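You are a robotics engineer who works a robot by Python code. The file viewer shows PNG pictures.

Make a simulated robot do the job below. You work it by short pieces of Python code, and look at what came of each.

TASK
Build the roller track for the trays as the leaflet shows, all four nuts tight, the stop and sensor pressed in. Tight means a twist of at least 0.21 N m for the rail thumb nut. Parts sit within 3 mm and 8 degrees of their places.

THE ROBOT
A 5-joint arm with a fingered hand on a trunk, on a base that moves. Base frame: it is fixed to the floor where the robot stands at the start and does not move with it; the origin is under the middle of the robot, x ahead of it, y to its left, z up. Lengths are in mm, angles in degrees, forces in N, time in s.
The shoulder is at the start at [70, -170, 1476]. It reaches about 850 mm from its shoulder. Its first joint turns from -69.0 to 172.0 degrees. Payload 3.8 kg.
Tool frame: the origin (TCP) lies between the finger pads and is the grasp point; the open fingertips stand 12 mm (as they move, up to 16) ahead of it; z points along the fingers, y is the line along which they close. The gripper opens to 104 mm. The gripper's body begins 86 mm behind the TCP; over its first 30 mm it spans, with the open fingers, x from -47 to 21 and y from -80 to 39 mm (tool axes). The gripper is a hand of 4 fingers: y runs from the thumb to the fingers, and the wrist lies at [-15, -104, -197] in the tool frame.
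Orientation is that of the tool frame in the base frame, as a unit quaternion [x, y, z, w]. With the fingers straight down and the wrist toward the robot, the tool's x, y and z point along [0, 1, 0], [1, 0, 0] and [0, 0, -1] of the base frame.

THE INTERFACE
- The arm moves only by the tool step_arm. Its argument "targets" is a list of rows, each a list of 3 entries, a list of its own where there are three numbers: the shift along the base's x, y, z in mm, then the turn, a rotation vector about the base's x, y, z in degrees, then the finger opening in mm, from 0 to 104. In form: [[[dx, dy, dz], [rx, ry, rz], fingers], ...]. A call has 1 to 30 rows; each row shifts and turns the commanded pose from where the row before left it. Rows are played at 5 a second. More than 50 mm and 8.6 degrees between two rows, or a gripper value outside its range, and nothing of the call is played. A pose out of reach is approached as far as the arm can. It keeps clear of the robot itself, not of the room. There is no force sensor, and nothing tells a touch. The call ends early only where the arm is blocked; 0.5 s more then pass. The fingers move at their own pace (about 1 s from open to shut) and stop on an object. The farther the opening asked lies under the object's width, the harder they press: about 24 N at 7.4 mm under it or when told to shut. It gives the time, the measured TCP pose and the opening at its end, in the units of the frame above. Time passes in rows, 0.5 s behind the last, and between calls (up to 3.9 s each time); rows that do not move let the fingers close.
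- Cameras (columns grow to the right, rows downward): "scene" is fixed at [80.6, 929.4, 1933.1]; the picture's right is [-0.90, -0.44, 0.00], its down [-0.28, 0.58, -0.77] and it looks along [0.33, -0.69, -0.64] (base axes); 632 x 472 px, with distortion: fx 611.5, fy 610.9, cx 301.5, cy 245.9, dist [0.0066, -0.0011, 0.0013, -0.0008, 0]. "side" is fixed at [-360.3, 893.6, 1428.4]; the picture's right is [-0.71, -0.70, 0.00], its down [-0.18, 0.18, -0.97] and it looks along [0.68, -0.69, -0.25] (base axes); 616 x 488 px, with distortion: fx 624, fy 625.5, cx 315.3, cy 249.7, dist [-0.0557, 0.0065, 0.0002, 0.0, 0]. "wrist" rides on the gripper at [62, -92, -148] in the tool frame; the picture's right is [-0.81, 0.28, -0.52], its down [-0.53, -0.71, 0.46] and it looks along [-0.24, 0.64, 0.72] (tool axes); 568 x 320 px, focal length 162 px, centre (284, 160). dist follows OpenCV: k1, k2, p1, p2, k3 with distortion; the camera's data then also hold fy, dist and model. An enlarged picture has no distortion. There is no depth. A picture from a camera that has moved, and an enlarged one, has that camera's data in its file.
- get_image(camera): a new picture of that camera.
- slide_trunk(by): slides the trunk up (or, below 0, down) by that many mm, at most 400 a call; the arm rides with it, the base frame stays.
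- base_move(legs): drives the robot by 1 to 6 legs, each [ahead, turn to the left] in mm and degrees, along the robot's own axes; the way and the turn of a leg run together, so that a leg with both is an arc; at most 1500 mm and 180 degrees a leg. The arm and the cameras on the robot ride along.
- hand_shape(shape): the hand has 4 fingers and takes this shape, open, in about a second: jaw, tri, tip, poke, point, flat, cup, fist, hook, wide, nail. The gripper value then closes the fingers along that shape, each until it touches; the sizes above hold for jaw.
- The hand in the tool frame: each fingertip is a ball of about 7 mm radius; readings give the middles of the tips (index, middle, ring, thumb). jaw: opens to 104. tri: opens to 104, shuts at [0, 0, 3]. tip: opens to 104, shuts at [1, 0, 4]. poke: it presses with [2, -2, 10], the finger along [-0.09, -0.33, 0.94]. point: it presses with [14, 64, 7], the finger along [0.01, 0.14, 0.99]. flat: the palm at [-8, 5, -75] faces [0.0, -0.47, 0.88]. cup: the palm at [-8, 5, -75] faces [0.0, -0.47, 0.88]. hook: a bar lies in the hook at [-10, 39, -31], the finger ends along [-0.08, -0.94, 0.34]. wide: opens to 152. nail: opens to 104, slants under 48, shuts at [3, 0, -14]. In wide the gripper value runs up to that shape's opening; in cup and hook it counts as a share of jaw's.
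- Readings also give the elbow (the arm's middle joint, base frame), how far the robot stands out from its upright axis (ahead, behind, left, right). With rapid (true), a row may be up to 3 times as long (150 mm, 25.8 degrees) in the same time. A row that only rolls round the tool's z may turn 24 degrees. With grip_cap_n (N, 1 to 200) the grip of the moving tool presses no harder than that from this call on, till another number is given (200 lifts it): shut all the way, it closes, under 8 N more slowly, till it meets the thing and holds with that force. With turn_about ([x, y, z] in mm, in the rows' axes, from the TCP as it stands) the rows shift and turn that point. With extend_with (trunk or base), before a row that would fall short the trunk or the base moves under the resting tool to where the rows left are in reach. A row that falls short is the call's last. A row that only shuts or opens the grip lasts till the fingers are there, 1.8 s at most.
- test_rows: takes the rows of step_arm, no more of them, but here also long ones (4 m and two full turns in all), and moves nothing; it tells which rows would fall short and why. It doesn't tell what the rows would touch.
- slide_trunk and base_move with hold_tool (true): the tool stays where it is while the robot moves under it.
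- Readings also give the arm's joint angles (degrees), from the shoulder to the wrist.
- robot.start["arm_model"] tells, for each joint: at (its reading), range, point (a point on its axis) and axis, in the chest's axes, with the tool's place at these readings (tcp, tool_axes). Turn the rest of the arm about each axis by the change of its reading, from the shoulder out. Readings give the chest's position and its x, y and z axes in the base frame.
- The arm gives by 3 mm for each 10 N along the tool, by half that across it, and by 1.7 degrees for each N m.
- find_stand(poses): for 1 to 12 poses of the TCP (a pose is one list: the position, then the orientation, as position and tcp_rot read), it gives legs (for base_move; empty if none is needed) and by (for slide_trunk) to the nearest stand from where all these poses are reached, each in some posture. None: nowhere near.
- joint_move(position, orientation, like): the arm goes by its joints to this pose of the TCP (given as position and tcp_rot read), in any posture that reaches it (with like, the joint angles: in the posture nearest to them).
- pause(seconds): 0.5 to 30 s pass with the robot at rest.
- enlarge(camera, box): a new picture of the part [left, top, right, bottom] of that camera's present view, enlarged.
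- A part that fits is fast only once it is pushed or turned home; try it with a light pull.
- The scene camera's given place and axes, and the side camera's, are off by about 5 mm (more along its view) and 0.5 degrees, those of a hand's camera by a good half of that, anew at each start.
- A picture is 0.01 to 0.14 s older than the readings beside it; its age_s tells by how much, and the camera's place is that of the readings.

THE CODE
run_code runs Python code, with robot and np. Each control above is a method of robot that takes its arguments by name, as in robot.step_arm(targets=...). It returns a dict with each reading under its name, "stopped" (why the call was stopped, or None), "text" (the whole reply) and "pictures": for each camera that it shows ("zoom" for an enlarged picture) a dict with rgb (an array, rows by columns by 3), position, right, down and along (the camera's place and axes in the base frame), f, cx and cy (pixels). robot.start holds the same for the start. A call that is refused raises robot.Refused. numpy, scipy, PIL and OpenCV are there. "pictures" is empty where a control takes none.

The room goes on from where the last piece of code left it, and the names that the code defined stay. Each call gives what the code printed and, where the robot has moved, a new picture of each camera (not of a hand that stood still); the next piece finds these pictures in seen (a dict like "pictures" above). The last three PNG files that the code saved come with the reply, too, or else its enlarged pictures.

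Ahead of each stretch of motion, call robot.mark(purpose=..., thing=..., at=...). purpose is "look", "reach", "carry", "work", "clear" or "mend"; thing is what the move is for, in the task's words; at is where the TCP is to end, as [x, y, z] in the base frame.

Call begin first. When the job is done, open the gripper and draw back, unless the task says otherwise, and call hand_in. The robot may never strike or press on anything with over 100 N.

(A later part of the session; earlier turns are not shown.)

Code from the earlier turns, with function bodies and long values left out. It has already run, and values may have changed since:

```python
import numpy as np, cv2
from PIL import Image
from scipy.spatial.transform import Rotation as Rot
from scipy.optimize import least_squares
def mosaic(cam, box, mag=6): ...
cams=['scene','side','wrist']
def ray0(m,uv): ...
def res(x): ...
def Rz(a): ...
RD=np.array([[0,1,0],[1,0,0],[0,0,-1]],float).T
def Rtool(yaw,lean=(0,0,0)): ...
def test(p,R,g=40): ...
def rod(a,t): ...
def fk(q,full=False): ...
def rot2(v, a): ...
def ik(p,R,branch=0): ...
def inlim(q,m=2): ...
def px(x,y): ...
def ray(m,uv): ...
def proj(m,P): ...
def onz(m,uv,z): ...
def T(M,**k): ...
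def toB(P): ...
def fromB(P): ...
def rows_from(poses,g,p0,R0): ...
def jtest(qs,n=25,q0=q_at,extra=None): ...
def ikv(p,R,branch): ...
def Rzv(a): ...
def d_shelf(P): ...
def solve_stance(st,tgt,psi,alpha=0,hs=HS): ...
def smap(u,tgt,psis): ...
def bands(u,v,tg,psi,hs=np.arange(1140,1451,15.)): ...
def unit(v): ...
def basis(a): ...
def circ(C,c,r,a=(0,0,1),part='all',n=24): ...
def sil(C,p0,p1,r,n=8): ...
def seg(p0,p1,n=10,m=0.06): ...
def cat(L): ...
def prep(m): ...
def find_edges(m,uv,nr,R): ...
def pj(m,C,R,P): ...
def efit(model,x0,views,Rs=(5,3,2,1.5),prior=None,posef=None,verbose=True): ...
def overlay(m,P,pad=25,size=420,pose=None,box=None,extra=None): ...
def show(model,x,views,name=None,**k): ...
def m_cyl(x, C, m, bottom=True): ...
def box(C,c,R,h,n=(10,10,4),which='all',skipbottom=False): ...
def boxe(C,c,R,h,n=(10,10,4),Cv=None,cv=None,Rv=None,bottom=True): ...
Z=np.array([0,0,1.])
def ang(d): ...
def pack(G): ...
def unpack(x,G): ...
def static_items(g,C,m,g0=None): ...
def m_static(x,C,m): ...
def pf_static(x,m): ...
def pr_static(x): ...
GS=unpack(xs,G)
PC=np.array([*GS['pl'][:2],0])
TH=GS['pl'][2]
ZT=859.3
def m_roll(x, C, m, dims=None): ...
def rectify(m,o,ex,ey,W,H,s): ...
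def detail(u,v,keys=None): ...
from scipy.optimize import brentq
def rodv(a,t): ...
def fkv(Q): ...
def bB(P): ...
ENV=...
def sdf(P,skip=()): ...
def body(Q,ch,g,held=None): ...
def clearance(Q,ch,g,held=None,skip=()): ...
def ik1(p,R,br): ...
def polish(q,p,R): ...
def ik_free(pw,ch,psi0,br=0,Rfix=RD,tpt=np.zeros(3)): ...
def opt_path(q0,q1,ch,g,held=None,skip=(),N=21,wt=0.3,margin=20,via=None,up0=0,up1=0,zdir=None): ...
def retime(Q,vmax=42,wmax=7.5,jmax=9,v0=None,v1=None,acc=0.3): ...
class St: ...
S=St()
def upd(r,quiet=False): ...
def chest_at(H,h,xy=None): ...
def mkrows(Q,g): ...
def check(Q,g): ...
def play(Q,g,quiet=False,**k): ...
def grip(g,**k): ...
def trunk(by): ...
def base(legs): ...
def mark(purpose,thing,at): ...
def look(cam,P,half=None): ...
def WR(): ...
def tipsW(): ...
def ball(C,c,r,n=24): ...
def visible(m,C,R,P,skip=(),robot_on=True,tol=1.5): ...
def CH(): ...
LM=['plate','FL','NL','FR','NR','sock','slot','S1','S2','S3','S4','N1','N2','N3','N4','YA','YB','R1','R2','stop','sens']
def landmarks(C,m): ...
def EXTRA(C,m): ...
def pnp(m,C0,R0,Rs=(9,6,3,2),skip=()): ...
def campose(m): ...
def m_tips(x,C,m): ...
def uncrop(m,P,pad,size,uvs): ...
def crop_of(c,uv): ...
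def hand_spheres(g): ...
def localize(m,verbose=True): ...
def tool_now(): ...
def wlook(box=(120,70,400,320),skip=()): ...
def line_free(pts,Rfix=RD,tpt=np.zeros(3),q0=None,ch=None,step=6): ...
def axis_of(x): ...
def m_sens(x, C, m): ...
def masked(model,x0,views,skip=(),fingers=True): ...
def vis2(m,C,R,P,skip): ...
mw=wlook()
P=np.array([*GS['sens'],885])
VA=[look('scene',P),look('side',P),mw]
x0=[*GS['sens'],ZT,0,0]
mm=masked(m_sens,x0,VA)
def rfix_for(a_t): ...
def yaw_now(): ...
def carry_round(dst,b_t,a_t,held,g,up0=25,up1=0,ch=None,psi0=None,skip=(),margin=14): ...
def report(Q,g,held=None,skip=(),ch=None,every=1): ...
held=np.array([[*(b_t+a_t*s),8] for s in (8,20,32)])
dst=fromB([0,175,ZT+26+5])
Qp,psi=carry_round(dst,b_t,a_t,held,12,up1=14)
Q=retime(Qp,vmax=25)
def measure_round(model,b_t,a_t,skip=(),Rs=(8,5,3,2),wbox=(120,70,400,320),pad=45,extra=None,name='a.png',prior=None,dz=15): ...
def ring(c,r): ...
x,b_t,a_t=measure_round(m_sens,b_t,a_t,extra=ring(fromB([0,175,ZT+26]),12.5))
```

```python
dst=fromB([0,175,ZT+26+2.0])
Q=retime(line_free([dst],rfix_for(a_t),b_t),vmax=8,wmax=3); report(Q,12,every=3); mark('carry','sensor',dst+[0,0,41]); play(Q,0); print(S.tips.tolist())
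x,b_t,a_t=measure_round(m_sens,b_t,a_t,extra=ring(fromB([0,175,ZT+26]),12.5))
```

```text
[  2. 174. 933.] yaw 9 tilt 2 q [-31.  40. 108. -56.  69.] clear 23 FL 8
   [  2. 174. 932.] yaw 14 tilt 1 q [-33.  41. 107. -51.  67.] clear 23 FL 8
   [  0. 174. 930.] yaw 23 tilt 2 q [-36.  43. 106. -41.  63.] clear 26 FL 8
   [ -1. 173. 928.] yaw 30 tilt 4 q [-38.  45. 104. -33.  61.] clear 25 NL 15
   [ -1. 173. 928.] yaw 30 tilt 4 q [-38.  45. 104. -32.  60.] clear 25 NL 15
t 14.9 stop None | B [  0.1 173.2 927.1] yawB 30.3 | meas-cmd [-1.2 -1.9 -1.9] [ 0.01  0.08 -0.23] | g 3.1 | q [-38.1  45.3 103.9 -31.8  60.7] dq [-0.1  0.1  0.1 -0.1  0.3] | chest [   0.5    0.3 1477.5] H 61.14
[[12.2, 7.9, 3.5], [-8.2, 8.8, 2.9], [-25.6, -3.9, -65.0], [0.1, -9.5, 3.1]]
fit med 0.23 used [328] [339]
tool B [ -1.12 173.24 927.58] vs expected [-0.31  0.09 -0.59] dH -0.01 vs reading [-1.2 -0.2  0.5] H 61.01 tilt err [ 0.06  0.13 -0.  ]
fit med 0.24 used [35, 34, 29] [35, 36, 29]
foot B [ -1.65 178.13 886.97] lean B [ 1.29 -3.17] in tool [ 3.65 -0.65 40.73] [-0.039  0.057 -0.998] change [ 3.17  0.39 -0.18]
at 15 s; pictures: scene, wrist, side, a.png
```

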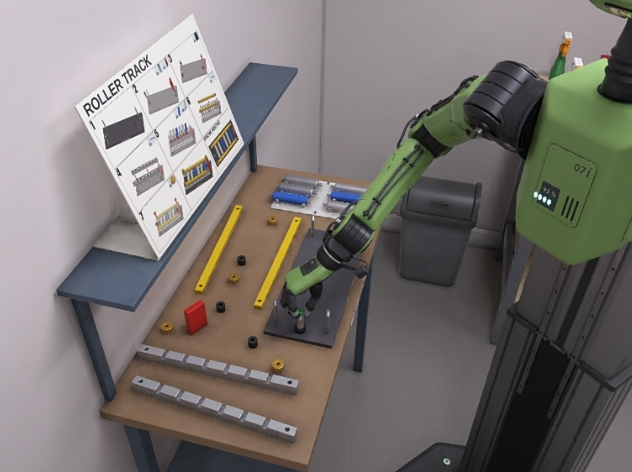

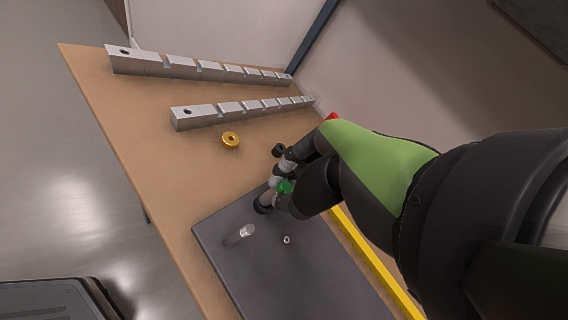

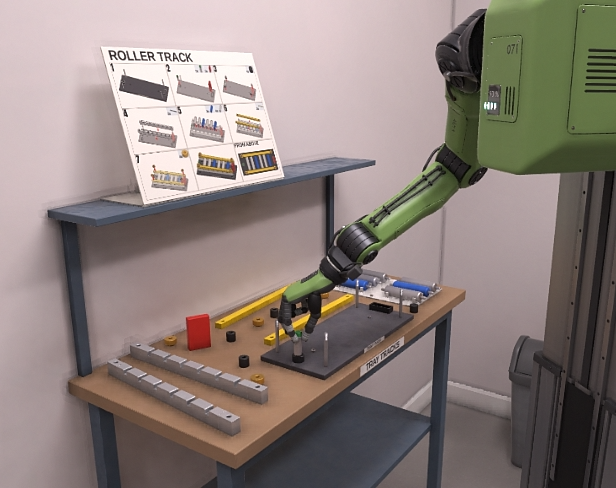

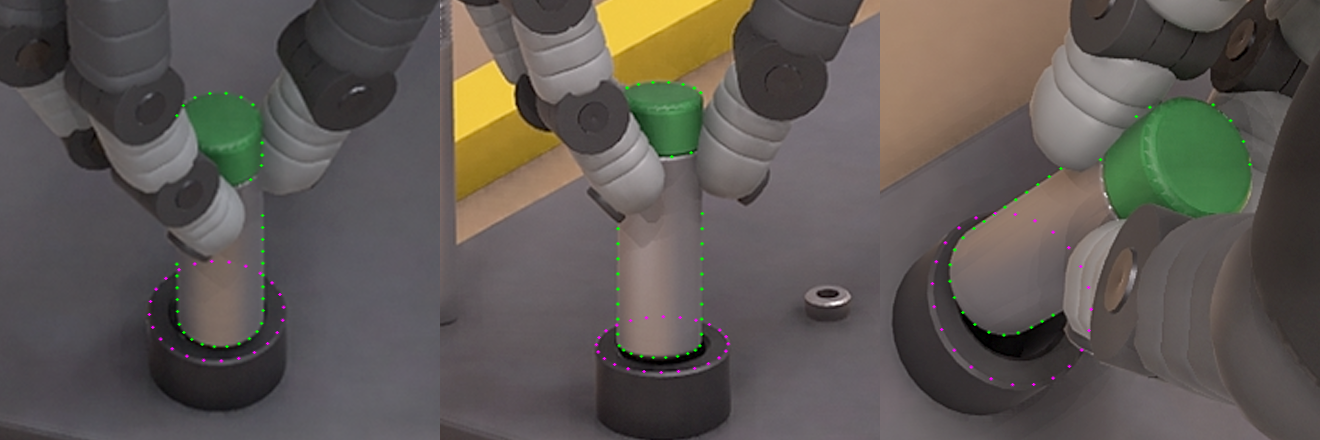

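```python
d1=fromB([0,175,ZT+26+1.2]); d2=fromB([0,175,ZT+26-6])
Qa=line_free([d1],rfix_for(a_t),b_t,step=1.5); Qb=line_free([d2],rfix_for(a_t),b_t,q0=Qa[-1],step=2.5)
Q=np.vstack([retime(Qa,vmax=8,wmax=6,acc=1,v0=.5,v1=.5),Qb[1:]]); report(Q,8)
mark('work','sensor',d2+[0,0,41]); play(Q,0); print(S.tips.tolist())
def m_sens_top(x,C,m):
    a=axis_of(x); b=np.asarray(x[:3])
    return cat([circ(C,b+a*49.3,7.7,a,part='back',n=24),sil(C,b+a*16,b+a*47,7.92,16),circ(C,b+a*40,7.95,a,part='front',n=24)])
x,b_t,a_t=measure_round(m_sens_top,b_t,a_t,extra=ring(fromB([0,175,ZT+26]),12.5),dz=25)
```

```text
[ -1. 173. 928.] yaw 30 tilt 4 q [-38.  45. 104. -32.  60.] clear 26 NL 15
   [ -0. 172. 927.] yaw 32 tilt 4 q [-37.  44. 104. -34.  56.] clear 26 NL 15
   [ -0. 172. 925.] yaw 32 tilt 4 q [-37.  44. 104. -34.  56.] clear 26 NL 15
   [ -0. 172. 923.] yaw 32 tilt 4 q [-37.  43. 104. -34.  55.] clear 24 NL 16
   [ -0. 172. 920.] yaw 32 tilt 4 q [-36.  43. 103. -34.  55.] clear 22 NL 16
t 16.2 stop None | B [  0.5 173.4 919.6] yawB 31.9 | meas-cmd [-1.5 -1.1 -2. ] [-0.26  0.02 -0.09] | g 4.0 | q [-36.2  42.8 103.1 -34.1  54.6] dq [ 0.1 -0.2  0.1 -0.4 -0.1] | chest [   0.2    0.6 1477.5] H 61.14
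[[13.0, 9.9, 5.2], [-11.1, 5.2, 1.3], [-25.6, -3.9, -65.0], [0.3, -5.0, -0.2]]
fit med 0.27 used [320] [326]
tool B [ -0.8  173.88 920.39] vs expected [-0.74  1.42  0.27] dH 0.03 vs reading [-1.4  0.3  0.8] H 61.04 tilt err [-0.11  0.03  0.  ]
fit med 0.17 used [15, 14, 12] [17, 18, 12]
foot B [ -0.33 174.55 879.56] lean B [4.08 2.97] in tool [ 1.93 -1.5  40.76] [-0.033  0.143 -0.989] change [-1.72 -0.85  0.03]
at 16 s; pictures: scene, wrist, side, a.png
```

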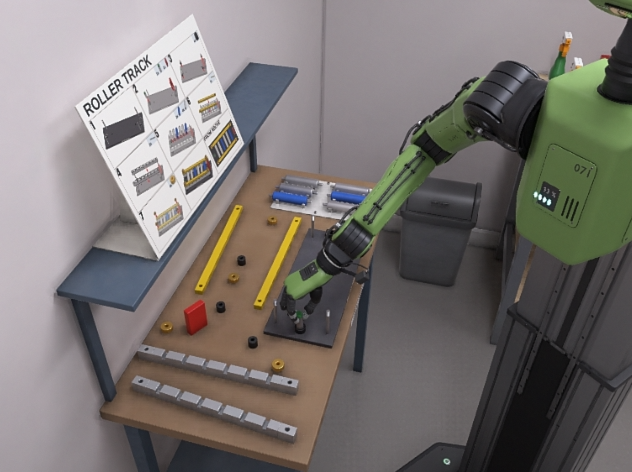

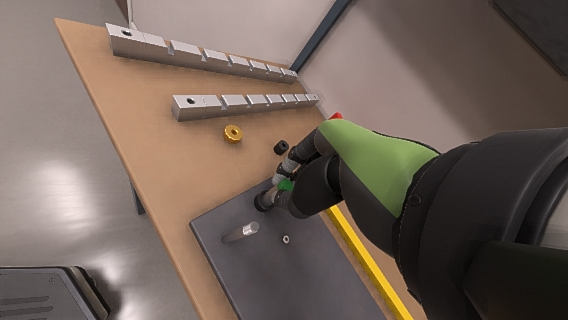

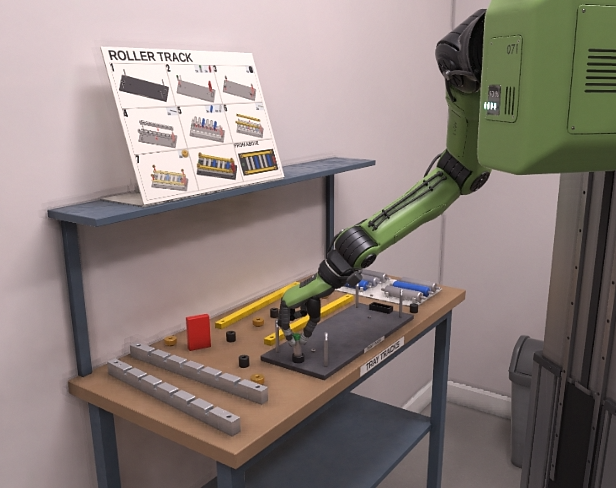

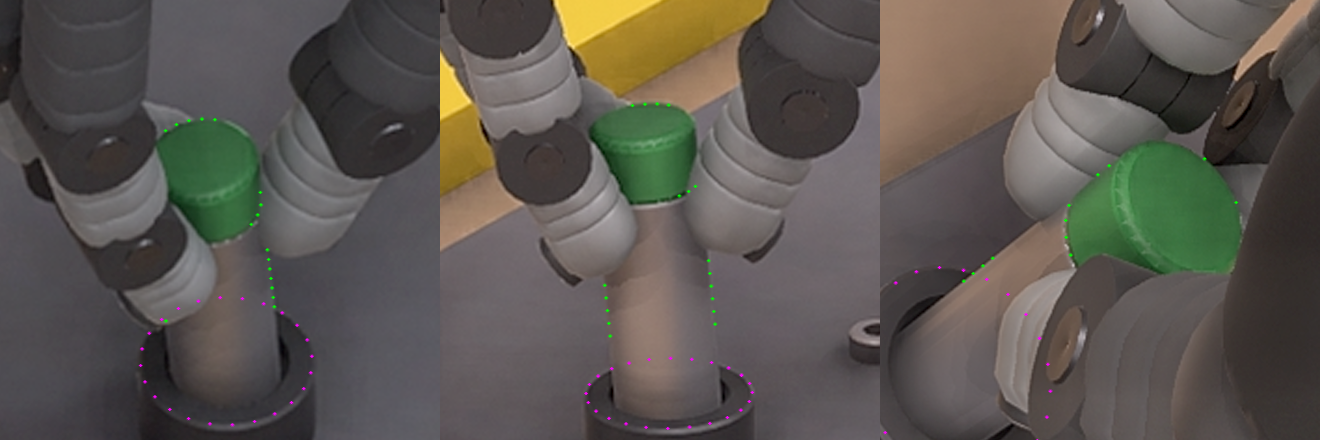

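```python
p,R=tool_now(); Rf=Rz(-yaw_now())@R
Q=line_free([p+fromB([0,0,0])*0+Rz(TH)@[-0.8,-0.6,-11.5]],Rf,step=2.4); report(Q,8,every=5)
mark('work','sensor',p+[0,0,-11.5]); play(Q,0,grip_cap_n=10); print(S.tips.tolist())
bw=S.Rv.T@(fromB([0,175,873])-tool_now()[0])
x,b_t,a_t=measure_round(m_sens_top,bw,S.Rv.T@Z,extra=ring(fromB([0,175,ZT+26]),12.5),dz=30)
```

```text
[ -1. 174. 920.] yaw 32 tilt 4 q [-36.  43. 103. -34.  55.] clear 22 NL 16
   [ -2. 173. 909.] yaw 32 tilt 4 q [-35.  41. 101. -32.  53.] clear 12 sock 0
t 17.6 stop None | B [ -0.2 174.5 908.8] yawB 31.9 | meas-cmd [-2.   0.8 -1.2] [-0.26 -0.   -0.1 ] | g 0.2 | q [-35.2  41.  101.  -32.8  52.6] dq [-0.1  0.1  0.4 -0.6  0.1] | chest [   0.6    0.4 1477.5] H 61.14
[[10.1, 3.3, 3.7], [-10.5, -2.2, -0.1], [-24.9, -7.4, -62.2], [1.3, 7.1, -2.1]]
fit med 0.27 used [292] [300]
tool B [ -1.28 172.66 909.25] vs expected [ 0.42 -0.56  0.36] dH 0.03 vs reading [-0.7 -2.   0.4] H 61.07 tilt err [-0.06  0.08 -0.  ]
fit med 0.15 used [4, 4, 2] [4, 8, 2]
foot B [ -1.12 175.05 873.36] lean B [-0.1   0.73] in tool [ 3.31 -0.58 35.81] [-0.027  0.06  -0.998] change [ 1.28 -0.86 -0.09]
at 19 s; pictures: scene, wrist, side, a.png
```

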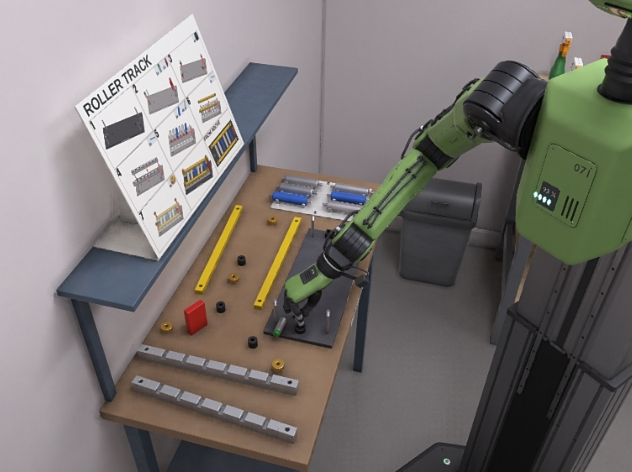

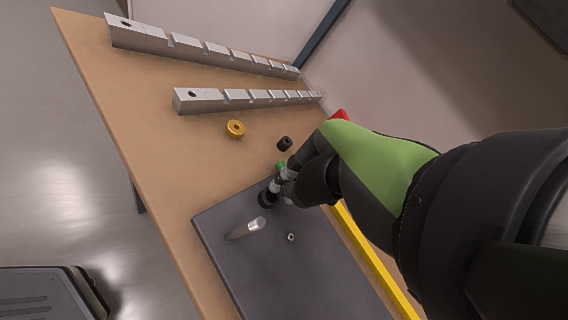

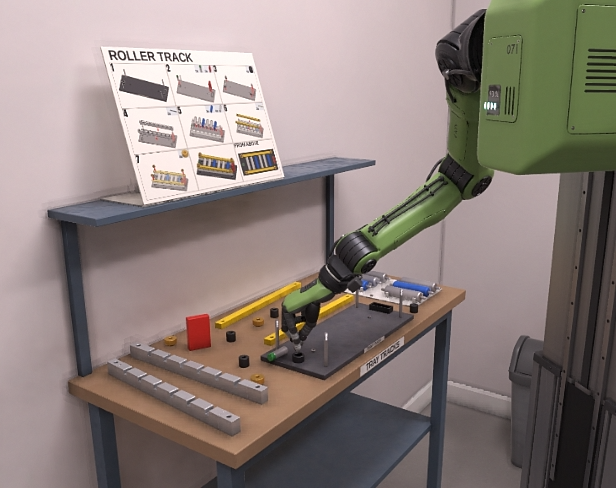

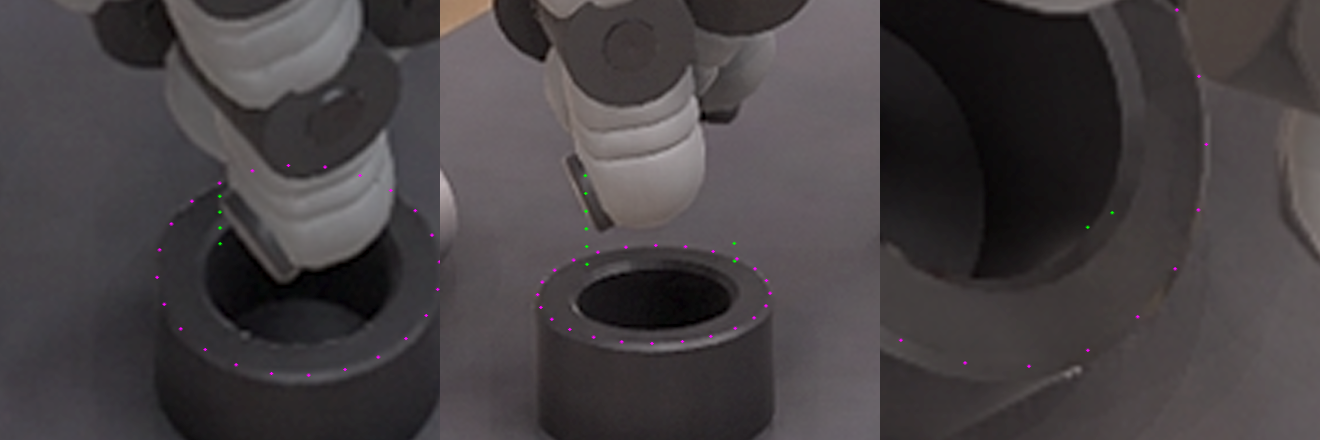

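```python
P=fromB([35,190,885]); A2=dict(scene=look('scene',P),side=look('side',P),wrist=mosaic('wrist',[220,130,340,240]))
ims=[overlay(A2[c],P[None],size=600,pad=170 if c!='wrist' else 250) for c in cams]
Image.fromarray(np.hstack(ims)).save('a.png')
print(S.r['text'])
```

```text
clock: 17.6
position: [500.6, 67.5, 908.8]
tcp_rot: [0.408, 0.912, 0.016, 0.03]
grip_width: 0.2
shape: tri
fingertips: [[10.1, 3.3, 3.7], [-10.5, -2.2, -0.1], [-24.9, -7.4, -62.2], [1.3, 7.1, -2.1]]
joint angles: [-35.2, 41.0, 0.0, 101.0, 0.0, -32.8, 52.6]
elbow: [315.7, -236.0, 1250.1]
joints allow a turn about the tool's z of: [0.0, 0.0]
trunk travel left (down, up): [-929.0, 11.0]
robot x, y, heading: [-1.0, -2.2, 61.1]
stands out: [340.0, 272.0, 309.0, 463.0]
chest position: [0.6, 0.4, 1477.5]
chest axes: [[0.4827, 0.8758, -0.0001], [-0.8758, 0.4827, 0.0003], [0.0003, -0.0001, 1.0]]
at 19 s; pictures: a.png
```

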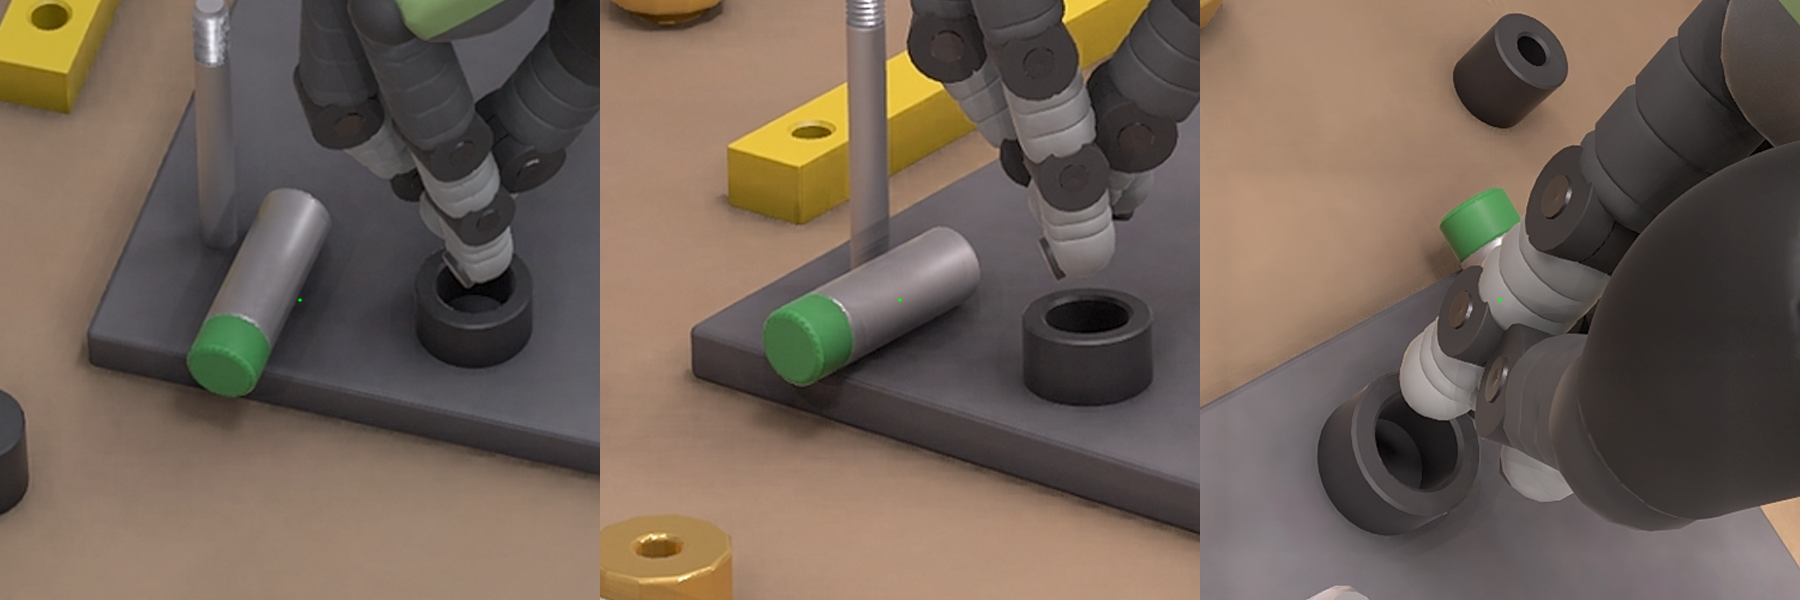

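```python
def m_sens_lying(x,C,m):  # centre, yaw, pitch
    a=Rz(x[3])@np.array([np.cos(np.radians(x[4])),0,np.sin(np.radians(x[4]))]); c=np.asarray(x[:3])
    return cat([circ(C,c+a*24.3,7.7,a,part='back',n=20),sil(C,c-a*22,c+a*22,7.92,14),circ(C,c-a*24.3,7.7,a,part='front',n=20),circ(C,c+a*15,7.95,a,part='front',n=16)])
VA=[A2['scene'],A2['side']]
cap=T(A2,scene=uncrop(A2['scene'],P[None],170,600,(222,364)),side=uncrop(A2['side'],P[None],170,600,(193,346))); print(toB(cap))
xl=efit(m_sens_lying,[*(cap-Rz(TH)@[0,25,0]),TH+90,0],VA,Rs=(8,5,3,2)); print(toB(xl[:3]).round(2),xl[3]-TH,xl[4]); show(m_sens_lying,xl,VA,'a.png',size=400)
cB=toB(xl[:3]); aB=Rz(xl[3]-TH)@[1,0,0]; gp=cB+aB*10
ub,vb=toB(S.ch[0])[:2]
def tbands(u,v,tg,psi,al,ths=np.arange(-90,150,1.)):
    b=solve_stance([[u,v,t] for t in ths],tg,psi,alpha=al,hs=np.arange(1100,1487,12.)); m=np.r_[0,~np.isnan(b[:,0]),0].astype(int); d=np.diff(m)
    return [(int(ths[s]),int(ths[e-1]),b[(s+e-1)//2][:7].round()) for s,e in zip(np.where(d==1)[0],np.where(d==-1)[0]) if e-s>1]
psi_p=xl[3]-TH-90
print((Rtool(0)@rod(np.array([0,1.,0]),np.radians(-45))).round(2))
for al in (-20,-30,-45,-60):
    print('pick',al,tbands(ub,vb,gp,psi_p,al)); print('pick180',al,tbands(ub,vb,gp,psi_p+180,-al))
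for al in (30,45,60,70):
    for psi in (-60,-30,0,30): print('place',al,psi,tbands(ub,vb,(0,175,915),psi,al))
```

```text
[ 47.75597836 207.51478806 878.75303782]
fit med 0.23 used [56, 55] [56, 56]
[ 45.96 184.96 879.14] 87.24832974684355 -0.7849656584956957
[[ 0.    1.    0.  ]
 [ 0.71  0.   -0.71]
 [-0.71  0.   -0.71]]
pick -20 [(51, 78, array([1401.,  -27.,   44.,  104.,  -85.,   78.,  -15.]))]
pick180 -20 []
pick -30 [(60, 80, array([1406.,  -28.,   44.,  100.,  -92.,   77.,  -17.]))]
pick180 -30 []
pick -45 [(73, 87, array([1422.,  -29.,   43.,   89.,  -98.,   75.,  -18.]))]
pick180 -45 []
pick -60 [(85, 96, array([1433.,  -28.,   39.,   74., -100.,   71.,  -18.]))]
pick180 -60 []
place 30 -60 [(58, 59, array([1298.,  -40.,   56.,  138., -108.,  162.,  -27.]))]
place 30 -30 []
place 30 0 [(28, 31, array([1201.,  -43.,  112.,  138.,  -44.,  152.,  -38.])), (37, 45, array([1352.,  -41.,   60.,  120.,  -37.,  109.,   11.]))]
place 30 30 [(22, 34, array([1205.,  -40.,  110.,  122.,   -6.,  130.,  -43.])), (44, 60, array([1421.,  -49.,   62.,   95.,    4.,   98.,   31.]))]
place 45 -60 []
place 45 -30 [(14, 22, array([1251.,  -10.,   10.,  133.,  -68.,   70.,   -3.]))]
place 45 0 [(22, 24, array([1128.,  -31.,  108.,  138.,  -30.,  156.,  -43.])), (31, 45, array([1360.,  -38.,   52.,  111.,  -15.,  108.,   13.]))]
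place 45 30 [(24, 30, array([1169.,  -35.,  103.,  117.,   11.,  135.,  -62.])), (40, 64, array([1403.,  -47.,   60.,   85.,   25.,  105.,   30.]))]
place 60 -60 []
place 60 -30 [(20, 21, array([1426.,  -18.,    9.,   94.,   -9.,   80.,    1.]))]
place 60 0 [(25, 46, array([1335.,  -35.,   50.,  106.,    1.,  113.,   16.]))]
place 60 30 [(35, 36, array([1237.,  -39.,   81.,  102.,   28.,  127.,   93.])), (38, 71, array([1387.,  -43.,   55.,   73.,   45.,  112.,   31.]))]
place 70 -60 []
place 70 -30 [(20, 21, array([1351.,  -21.,   12.,  105.,   -9.,   90.,    1.]))]
place 70 0 [(22, 47, array([1322.,  -33.,   46.,  101.,   12.,  117.,   16.]))]
place 70 30 [(33, 67, array([1339.,  -40.,   58.,   75.,   51.,  120.,   33.]))]
at 19 s; pictures: a.png
```

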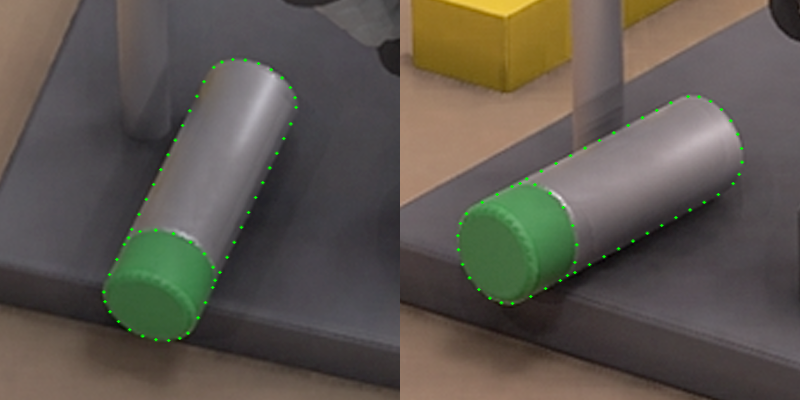

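```python
def solve_fixed(pw,Rw,ch,br,h0,span=150):
    """trunk height and joints that give this pose exactly, for the base as in ch"""
    hs=np.arange(max(1060,h0-span),min(1487,h0+span),3.); pl=lambda h:ch[1].T@(pw-[ch[0][0],ch[0][1],h]); Rl=ch[1].T@Rw
    o=ikv(np.array([pl(h) for h in hs]),np.broadcast_to(Rl,(len(hs),3,3)),br); r=np.where(o[2],o[1],np.nan); k=np.where(r[:-1]*r[1:]<=0)[0]
    if not len(k): return None,None
    k=k[np.abs(hs[k]-h0).argmin()]; h=brentq(lambda h:ik1(pl(h),Rl,br)[1],hs[k],hs[k+1])
    return h,polish(ik1(pl(h),Rl,br)[0],pl(h),Rl)
def RB(psi,alpha=0): return Rz(TH)@Rtool(psi)@rod(np.array([0,1.,0]),np.radians(alpha))
_trunk,_base=trunk,base
def trunk(by):
    h0=S.ch[0][2]; che=CH(); _trunk(by); S.che=(che[0]+[0,0,by],che[1])
def base(legs):
    che=CH(); dH=ang(che[1][:,0])-S.H; _base(legs); p=fk(S.q)[0]; Rn=Rz(S.H)
    S.che=(np.array([*(S.ch[0][:2]+OFFXY),che[0][2]]),Rn)
OFFXY=np.array([-1.3,-0.6])
def sweep(q,ch,dH,g,held=None,skip=()):
    return min((clearance(q,(ch[0],Rz(a)@ch[1]),g,held,skip)+(round(a),) for a in np.linspace(0,dH,12)),key=lambda c:c[0])
ENV['sens']=([*cB],[25,8,8],xl[3]-TH,0)
p,R=tool_now(); Q=retime(line_free([p+[0,0,30],p+Rz(TH)@[25,15,75]],RD),vmax=30); report(Q,30,every=3)
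gpW=fromB(gp); Rg=RB(psi_p,-45); pg=gpW+[0,0,0.3]-Rg@[0.5,0,3.8]
chn=(CH()[0],Rz(TH+79)); print(sweep(Q[-1],CH(),28,104)); h,qg=solve_fixed(pg,Rg,chn,0,1415); print(h,qg)
Q2=retime(opt_path(Q[-1],qg,chn,50,wt=0)); report(Q2,50,ch=chn,every=3); print(clearance(qg,(np.array([*chn[0][:2],h]),chn[1]),30,skip=('sens','plate')))
```

```text
[ -1. 173. 909.] yaw 32 tilt 4 q [-35.  41. 101. -32.  53.] clear 12 NL 16
   [ -1. 173. 931.] yaw 21 tilt 1 q [-35.  43. 107. -44.  64.] clear 18 NL 14
   [ 14. 182. 967.] yaw 0 tilt 0 q [-30.  43. 113. -67.  78.] clear 23 FL 6
   [ 24. 188. 984.] yaw -11 tilt 0 q [-24.  41. 114. -78.  83.] clear 32 FL 6
(30.1, 'FL', 0, 6, 0)
1416.170866314257 [-27.92872229  43.19098872  90.19726003 -99.00224641  73.89733018]
   [-35. 436. 984.] yaw 17 tilt 0 q [-24.  41. 114. -78.  83.] clear 85 R2 6
   [-11. 387. 965.] yaw 13 tilt 10 q [-25.  42. 110. -83.  81.] clear 68 R2 0
   [ 25. 286. 944.] yaw 5 tilt 29 q [-27.  43. 100. -92.  77.] clear 49 R1 0
   [ 45. 206. 942.] yaw -2 tilt 44 q [-28.  43.  91. -98.  74.] clear 22 FL 6
   [ 47. 197. 943.] yaw -3 tilt 45 q [-28.  43.  90. -99.  74.] clear 15 FL 6
(6.6, 'bench', 0, 0)
at 19 s; pictures: none, as the robot has not moved
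```

```python
mark('mend','sensor',pg)
play(Q,np.linspace(15,50,len(Q)-1),grip_cap_n=6)
r=robot.hand_shape(shape='tip'); upd(r); print(S.tips.tolist())
base([[0,26.5]])
h,qg=solve_fixed(pg,Rg,CH(),0,1410); print(h,qg)
Q2=retime(opt_path(S.q,qg,CH(),50,wt=0)); c=clearance(Q2,CH(),50); t=check(Q2,40); print(c,t)
if c[0]>8 and t.startswith('every'):
    play(Q2,np.linspace(90,32,len(Q2)-1)); print(S.tips.tolist())
```

```text
t 21.0 stop None | B [ 25.9 188.8 983.7] yawB -10.4 | meas-cmd [-0.6  0.3 -1.4] [ 0.16 -0.    0.14] | g 48.3 | q [-24.4  41.  114.3 -78.1  83.1] dq [ 0.1 -0.  -0.1  0.2 -0.2] | chest [   0.4    0.3 1477.5] H 61.14
t 21.9 stop None | B [ 25.9 189.5 983.5] yawB -10.3 | meas-cmd [-0.8  0.9 -1.5] [0.08 0.08 0.22] | g 100.0 | q [-24.4  41.1 114.5 -78.2  83.1] dq [ 0.1  0.1  0.1  0.1 -0.2] | chest [   0.5    0.4 1477.5] H 61.14
[[0.7, 54.4, 4.3], [-9.2, -3.3, -44.6], [-25.1, -6.9, -55.6], [1.3, -59.1, 2.2]]
t 24.0 stop None | B [-26.6 426.2 983.2] yawB 16.0 | meas-cmd [ 0.1 -0.4 -1.8] [-0.15 -0.03 -0.  ] | g 100.1 | q [-24.2  40.9 114.3 -78.4  83.1] dq [ 0.3 -0.1 -0.1 -0.1 -0.2] | chest [   0.4    0.9 1477.5] H 87.66
1404.277462975674 [ -27.71091182   43.91806127   93.03103972 -101.23027511   72.93403692]
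(18.4, 'FL', 10, 6) every row is in reach
t 26.5 stop None | B [ 47.7 196.7 953.7] yawB -2.5 | meas-cmd [-0.1 -0.4 -1.9] [ 0.08 -0.02  0.22] | g 33.5 | q [ -27.7   43.9   93.  -101.    72.9] dq [ 0.  -0.  -0.   0.2 -0. ] | chest [   0.6    0.3 1477.5] H 87.66
[[0.3, 22.9, 3.3], [-8.5, -3.9, -46.9], [-25.1, -6.9, -55.6], [1.0, -26.3, 2.7]]
at 26 s; pictures: scene, wrist, side
```

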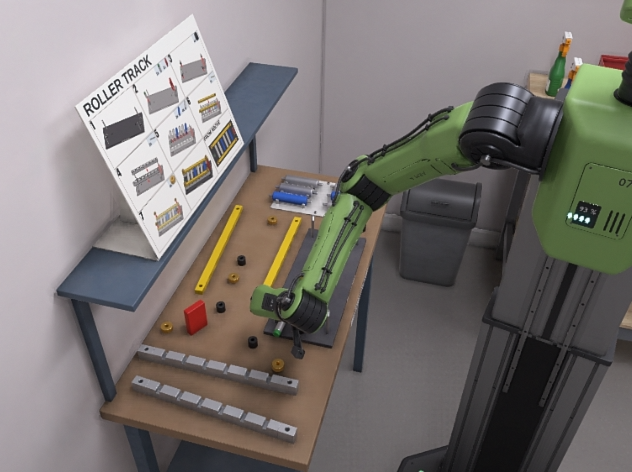

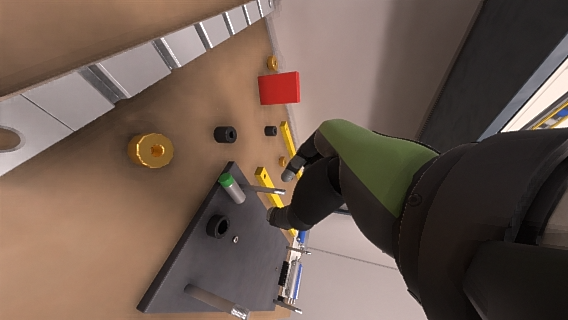

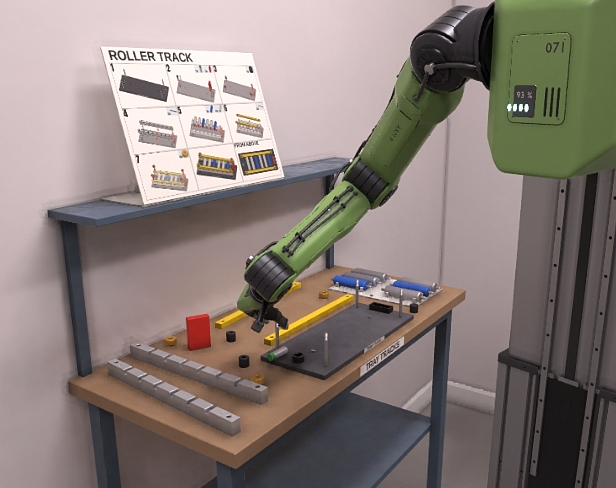

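```python
mw=wlook((110,60,330,320))
P=xl[:3]; VA=[look('scene',P),look('side',P+[0,0,30]),mw]
mm=masked(m_sens_lying,xl,VA,skip=('sens',)); xl2=efit(mm,xl,VA,Rs=(5,3,2)); print(toB(xl2[:3]).round(2),xl2[3]-TH,xl2[4])
def m_tip2(x,C,m):
    L=[]
    for i,dr in enumerate([(0,-.75,.65),(0,.6,.8)]):
        c=S.pv+S.Rv@x[3*i:3*i+3]; d=S.Rv@np.array(dr); v=unit(C-c); e1=unit(d-v*(d@v)); e2=np.cross(v,e1); t=np.linspace(-1.2,1.2,16)
        if m['cam']=='wrist' and i==1: t=np.linspace(-.3,1.0,16)
        L.append((c+7.1*(np.outer(np.cos(t),e1)+np.outer(np.sin(t),e2)), -np.outer(np.sin(t),e1)+np.outer(np.cos(t),e2)))
    return cat(L)
t0=np.array([0.5,22.9,4,0.8,-25,3]); xt=efit(m_tip2,t0,VA[1:],Rs=(5,3,2,1.5),prior=lambda x:(x-t0)/3); print(xt.round(2))
Image.fromarray(np.vstack([show(mm,xl2,VA,size=400),show(m_tip2,xt,VA,size=400)])).save('a.png')
```

```text
fit med 0.26 used [748] [775]
tool B [ 46.15 196.02 952.66] vs expected [-0.18 -1.31 -2.15] dH 0.16 vs reading [-1.4 -0.9 -1. ] H 87.82 tilt err [0.13 0.07 0.  ]
fit med 0.29 used [24, 55, 56] [24, 56, 56]
[ 46.08 184.79 878.97] 87.25773178692035 -0.9405164761418761
fit med 0.16 used [25, 32] [32, 32]
[ -0.38  23.88   5.21   0.62 -26.67   3.24]
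at 26 s; pictures: a.png
```

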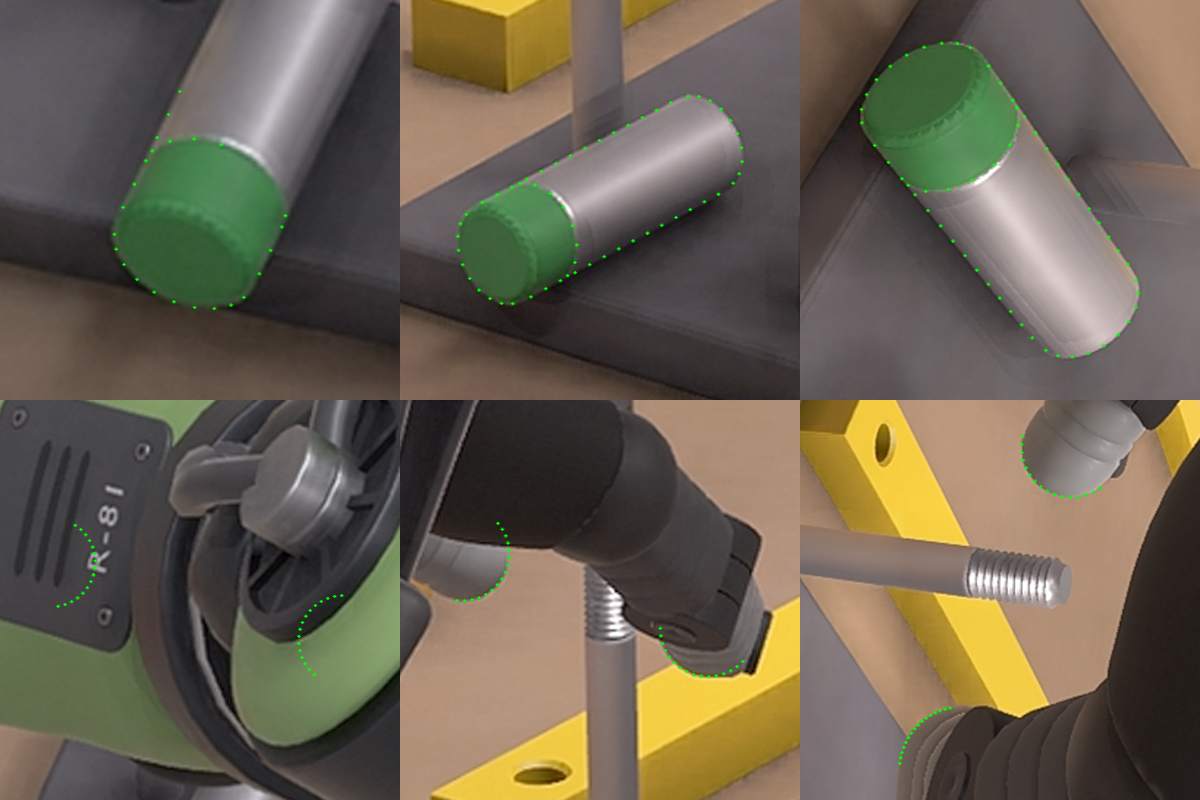

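```python
aW=Rz(xl2[3])@[1,0,0]; gpW=xl2[:3]+aW*10; Rg=RB(xl2[3]-TH-90,-45); pg=gpW+[0,0,0.1]-Rg@[0.2,-0.5,4.0]
h,qg=solve_fixed(pg,Rg,CH(),0,1405); print(h,qg-S.q,h-CH()[0][2])
play(np.array([S.q,qg]),32)
trunk(h-CH()[0][2]); print(S.r['text'].split('\n')[0])
mw=wlook((110,60,330,320)); print('pinch - grip point (B)',(Rz(-TH)@(S.pv+S.Rv@[0.2,-0.5,4.0]-gpW)).round(2), S.tips.tolist())
VA=[look('scene',P),look('side',P),mw]; show(m_sens_lying,xl2,VA,'a.png',size=440,pad=60)
```

```text
1403.9008096399393 [ 0.41064201 -0.04193703 -0.3453716  -0.04327913 -0.19043852] -70.559926259044
t 27.1 stop None | B [ 50.2 198.4 952.9] yawB -2.7 | meas-cmd [ 1.3 -0.  -2.6] [0.11 0.1  0.23] | g 31.3 | q [ -27.3   44.    92.6 -101.    72.6] dq [ 0.   0.1 -0.1  0.3 -0.1] | chest [   0.6    0.5 1477.5] H 87.66
t 28.5 stop None | B [ 48.9 198.4 885.1] yawB -2.7 | meas-cmd [0.2 0.3 0.4] [ 0.01 -0.01  0.19] | g 31.0 | q [ -27.3   44.    92.6 -101.1   72.6] dq [ 0.   0.1 -0.1  0.2 -0.1] | chest [   0.3    0.  1406.6] H 87.66
clock: 28.5
fit med 0.32 used [557] [596]
tool B [ 47.72 197.93 883.12] vs expected [0.44 0.57 1.08] dH 0.11 vs reading [-1.1 -0.7 -2. ] H 87.94 tilt err [ 0.05  0.04 -0.  ]
pinch - grip point (B) [0.53 0.49 1.18] [[0.3, 22.9, 3.3], [-8.5, -3.9, -46.9], [-25.1, -6.9, -55.6], [0.4, -24.1, 2.7]]
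at 29 s; pictures: scene, wrist, side, a.png
```

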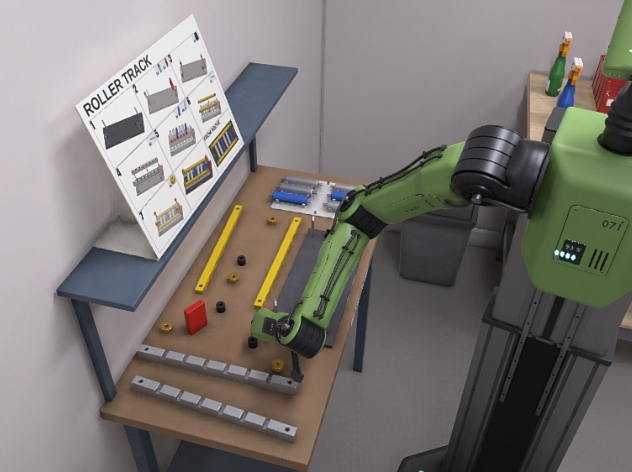

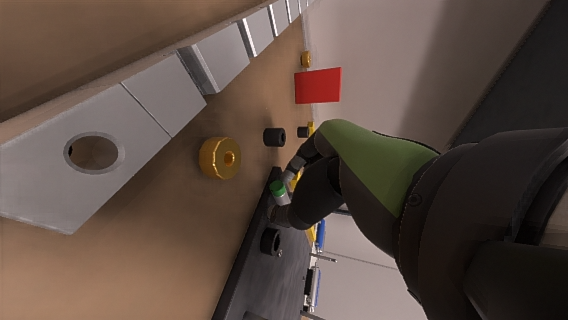

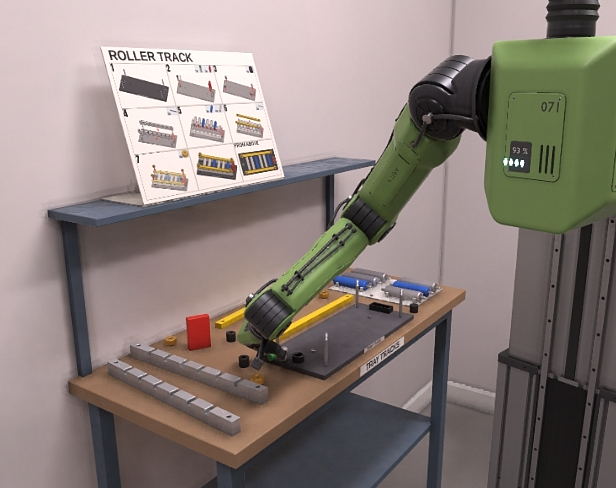

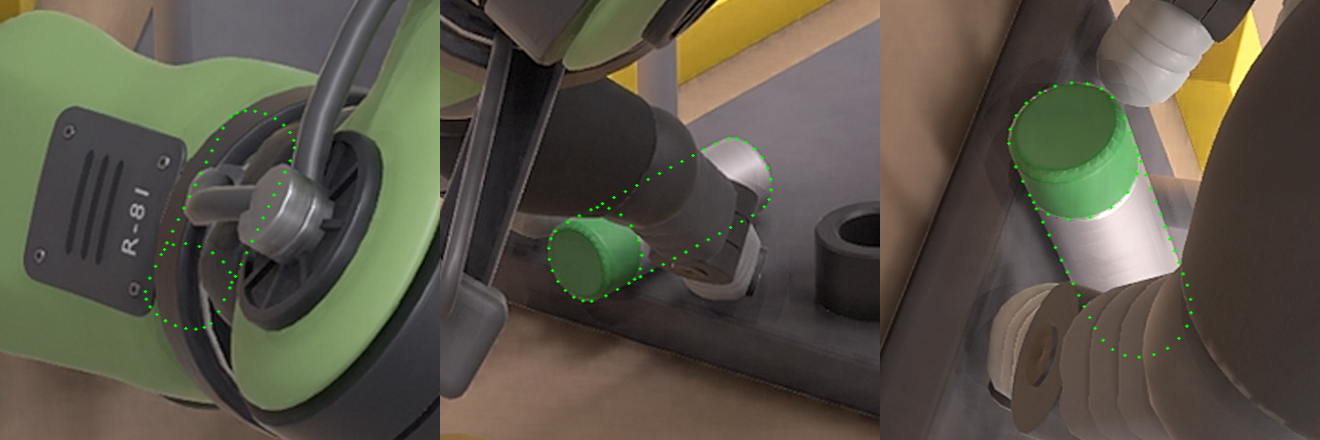

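```python
def nudge_q(dp,dR=np.eye(3),q=None,w=3):
    q=S.q if q is None else q; p,R=fk(q); Rc=CH()[1]; p1=p+Rc.T@np.array(dp,float); R1=Rc.T@dR@Rc@R
    def f(q):
        a,b=fk(q); return np.r_[a-p1,np.degrees(Rot.from_matrix(b@R1.T).as_rotvec())*w]
    return least_squares(f,q).x
q1=nudge_q(Rz(TH)@[-0.3,-0.3,-1.1],w=1)
play(np.array([S.q,q1]),26,grip_cap_n=6); grip(0)
mw=wlook((110,60,330,320)); print('pinch - grip point (B)',(Rz(-TH)@(S.pv+S.Rv@[0.2,-0.5,4.0]-gpW)).round(2))
VA=[look('side',P),mw]; mm=masked(m_sens_lying,xl2,VA,skip=('sens',)); xl3=efit(mm,xl2,VA,Rs=(8,5,3,2)); print(toB(xl3[:3]).round(2),xl3[3]-TH,xl3[4]); show(mm,xl3,VA,'a.png',size=440,pad=60)
```

```text
t 29.2 stop None | B [ 50.  198.5 882.9] yawB -2.8 | meas-cmd [ 1.5  0.9 -0.7] [ 0.07 -0.05  0.12] | g 26.0 | q [ -27.2   43.9   92.5 -100.9   72.6] dq [ 0.1  0.1 -0.   0.2 -0.2] | chest [   0.3    0.  1406.7] H 87.66
t 30.3 stop None | B [ 50.2 198.5 883. ] yawB -2.8 | meas-cmd [ 1.4  0.9 -0.5] [ 0.06 -0.06  0.12] | g 12.5 | q [ -27.3   43.9   92.5 -100.9   72.6] dq [-0.   0.1 -0.   0.2 -0.2] | chest [   0.6    0.  1406.6] H 87.66
tips [[-0.4, 12.6, 4.2], [-8.2, -3.6, -48.4], [-25.0, -6.6, -56.6], [-0.5, -12.9, 3.0]]
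fit med 0.32 used [551] [594]
tool B [ 47.93 197.78 882.41] vs expected [0.47 0.25 0.37] dH 0.04 vs reading [-2.1 -1.1 -0.6] H 87.98 tilt err [ 0.12 -0.01 -0.  ]
pinch - grip point (B) [0.75 0.36 0.46]
fit med 0.22 used [18, 19] [19, 19]
[ 46.49 186.38 879.56] 85.22030503574567 -0.4343509933978332
at 30 s; pictures: scene, wrist, side, a.png
```

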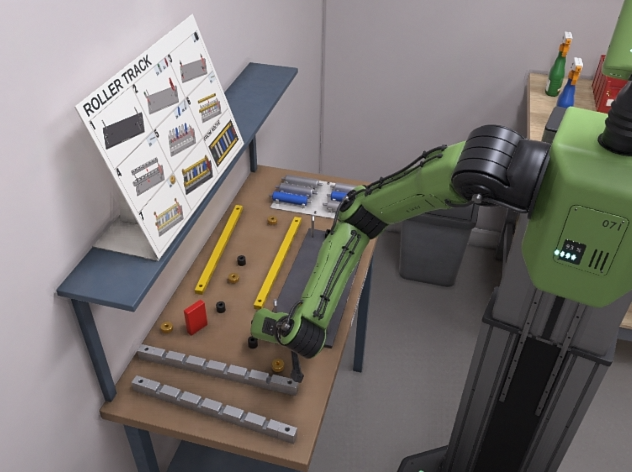

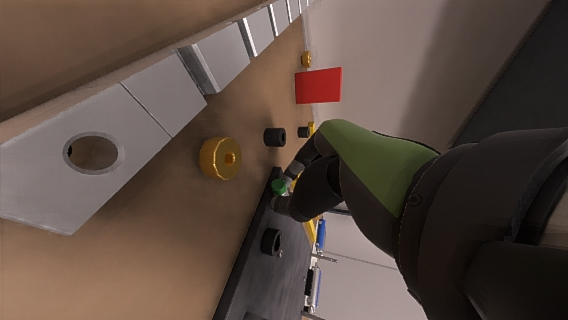

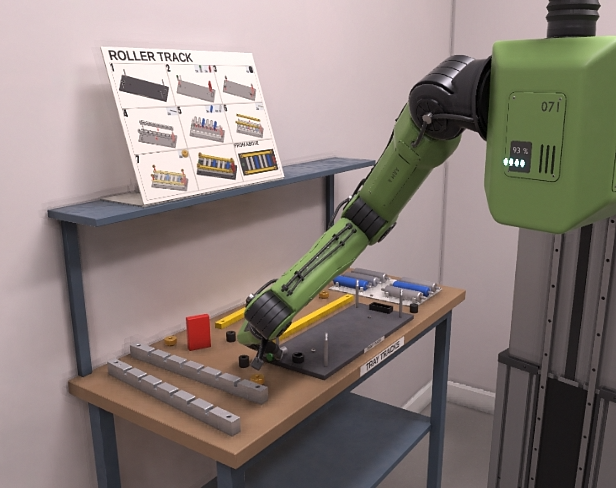

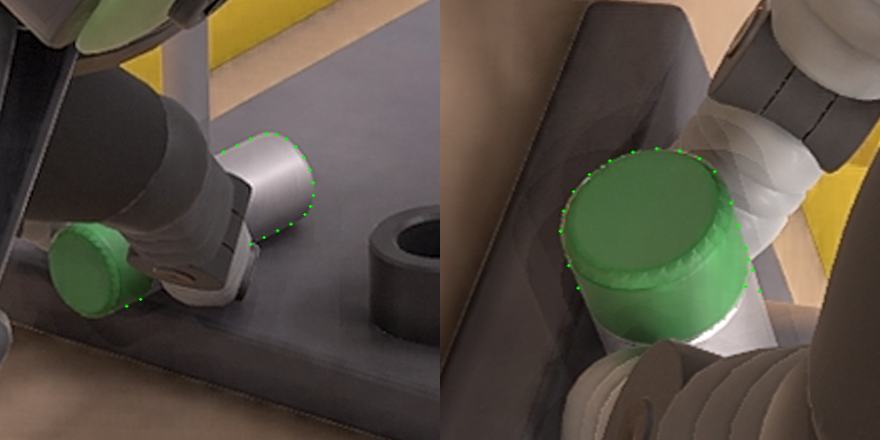

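```python
del ENV['sens']
a=Rz(xl3[3])@[1,0,0]; b_t=S.Rv.T@(xl3[:3]-25*a-S.pv); a_t=S.Rv.T@a; print(b_t.round(1),a_t.round(3))
held=np.array([[*(b_t+a_t*s),8] for s in (8,25,42)])
mark('mend','sensor',fromB([0,172,915]))
trunk(75); print(S.tips.tolist())
Rf=rfix_for(a_t); chn=(CH()[0],Rz(60))
for psi in (10,20,30,40):
    R=Rz(TH+psi)@Rf; R=Rz(TH+psi-ang(R[:,1]))@R; pw=fromB([0,175,ZT+12])-R@b_t
    h,q=solve_fixed(pw,R,chn,0,1400)
    if h: print(psi,round(h),q.round(),clearance(q,(np.array([*chn[0][:2],h]),chn[1]),14))
mw=mosaic('wrist',[230,150,330,230]); Image.fromarray(mw['rgb']).save('a.png')
```

```text
[-23.8  -1.9  27.7] [ 0.709  0.038 -0.705]
t 31.7 stop None | B [ 49.8 197.4 957.2] yawB -2.6 | meas-cmd [0.7 0.1 3.5] [-0.06 -0.23  0.37] | g 11.9 | q [ -27.5   44.1   93.  -101.3   72.7] dq [-0.2  0.3  0.5 -0.2 -0.1] | chest [   1.2   -0.3 1476.9] H 87.66
[[0.9, 14.1, 3.8], [-8.0, -4.0, -53.1], [-25.4, -5.6, -61.3], [-0.5, -12.9, 3.0]]
10 1472 [-35.  40.  78.  15.  96.] (6.5, 'sock', 0, 6)
20 1420 [-42.  52.  86.  18. 102.] (6.5, 'sock', 0, 6)
30 1384 [-45.  61.  87.  24. 104.] (6.5, 'sock', 0, 6)
40 1354 [-48.  69.  87.  32. 105.] (0.1, 'FL', 0, 10)
at 32 s; pictures: scene, wrist, side, a.png
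```

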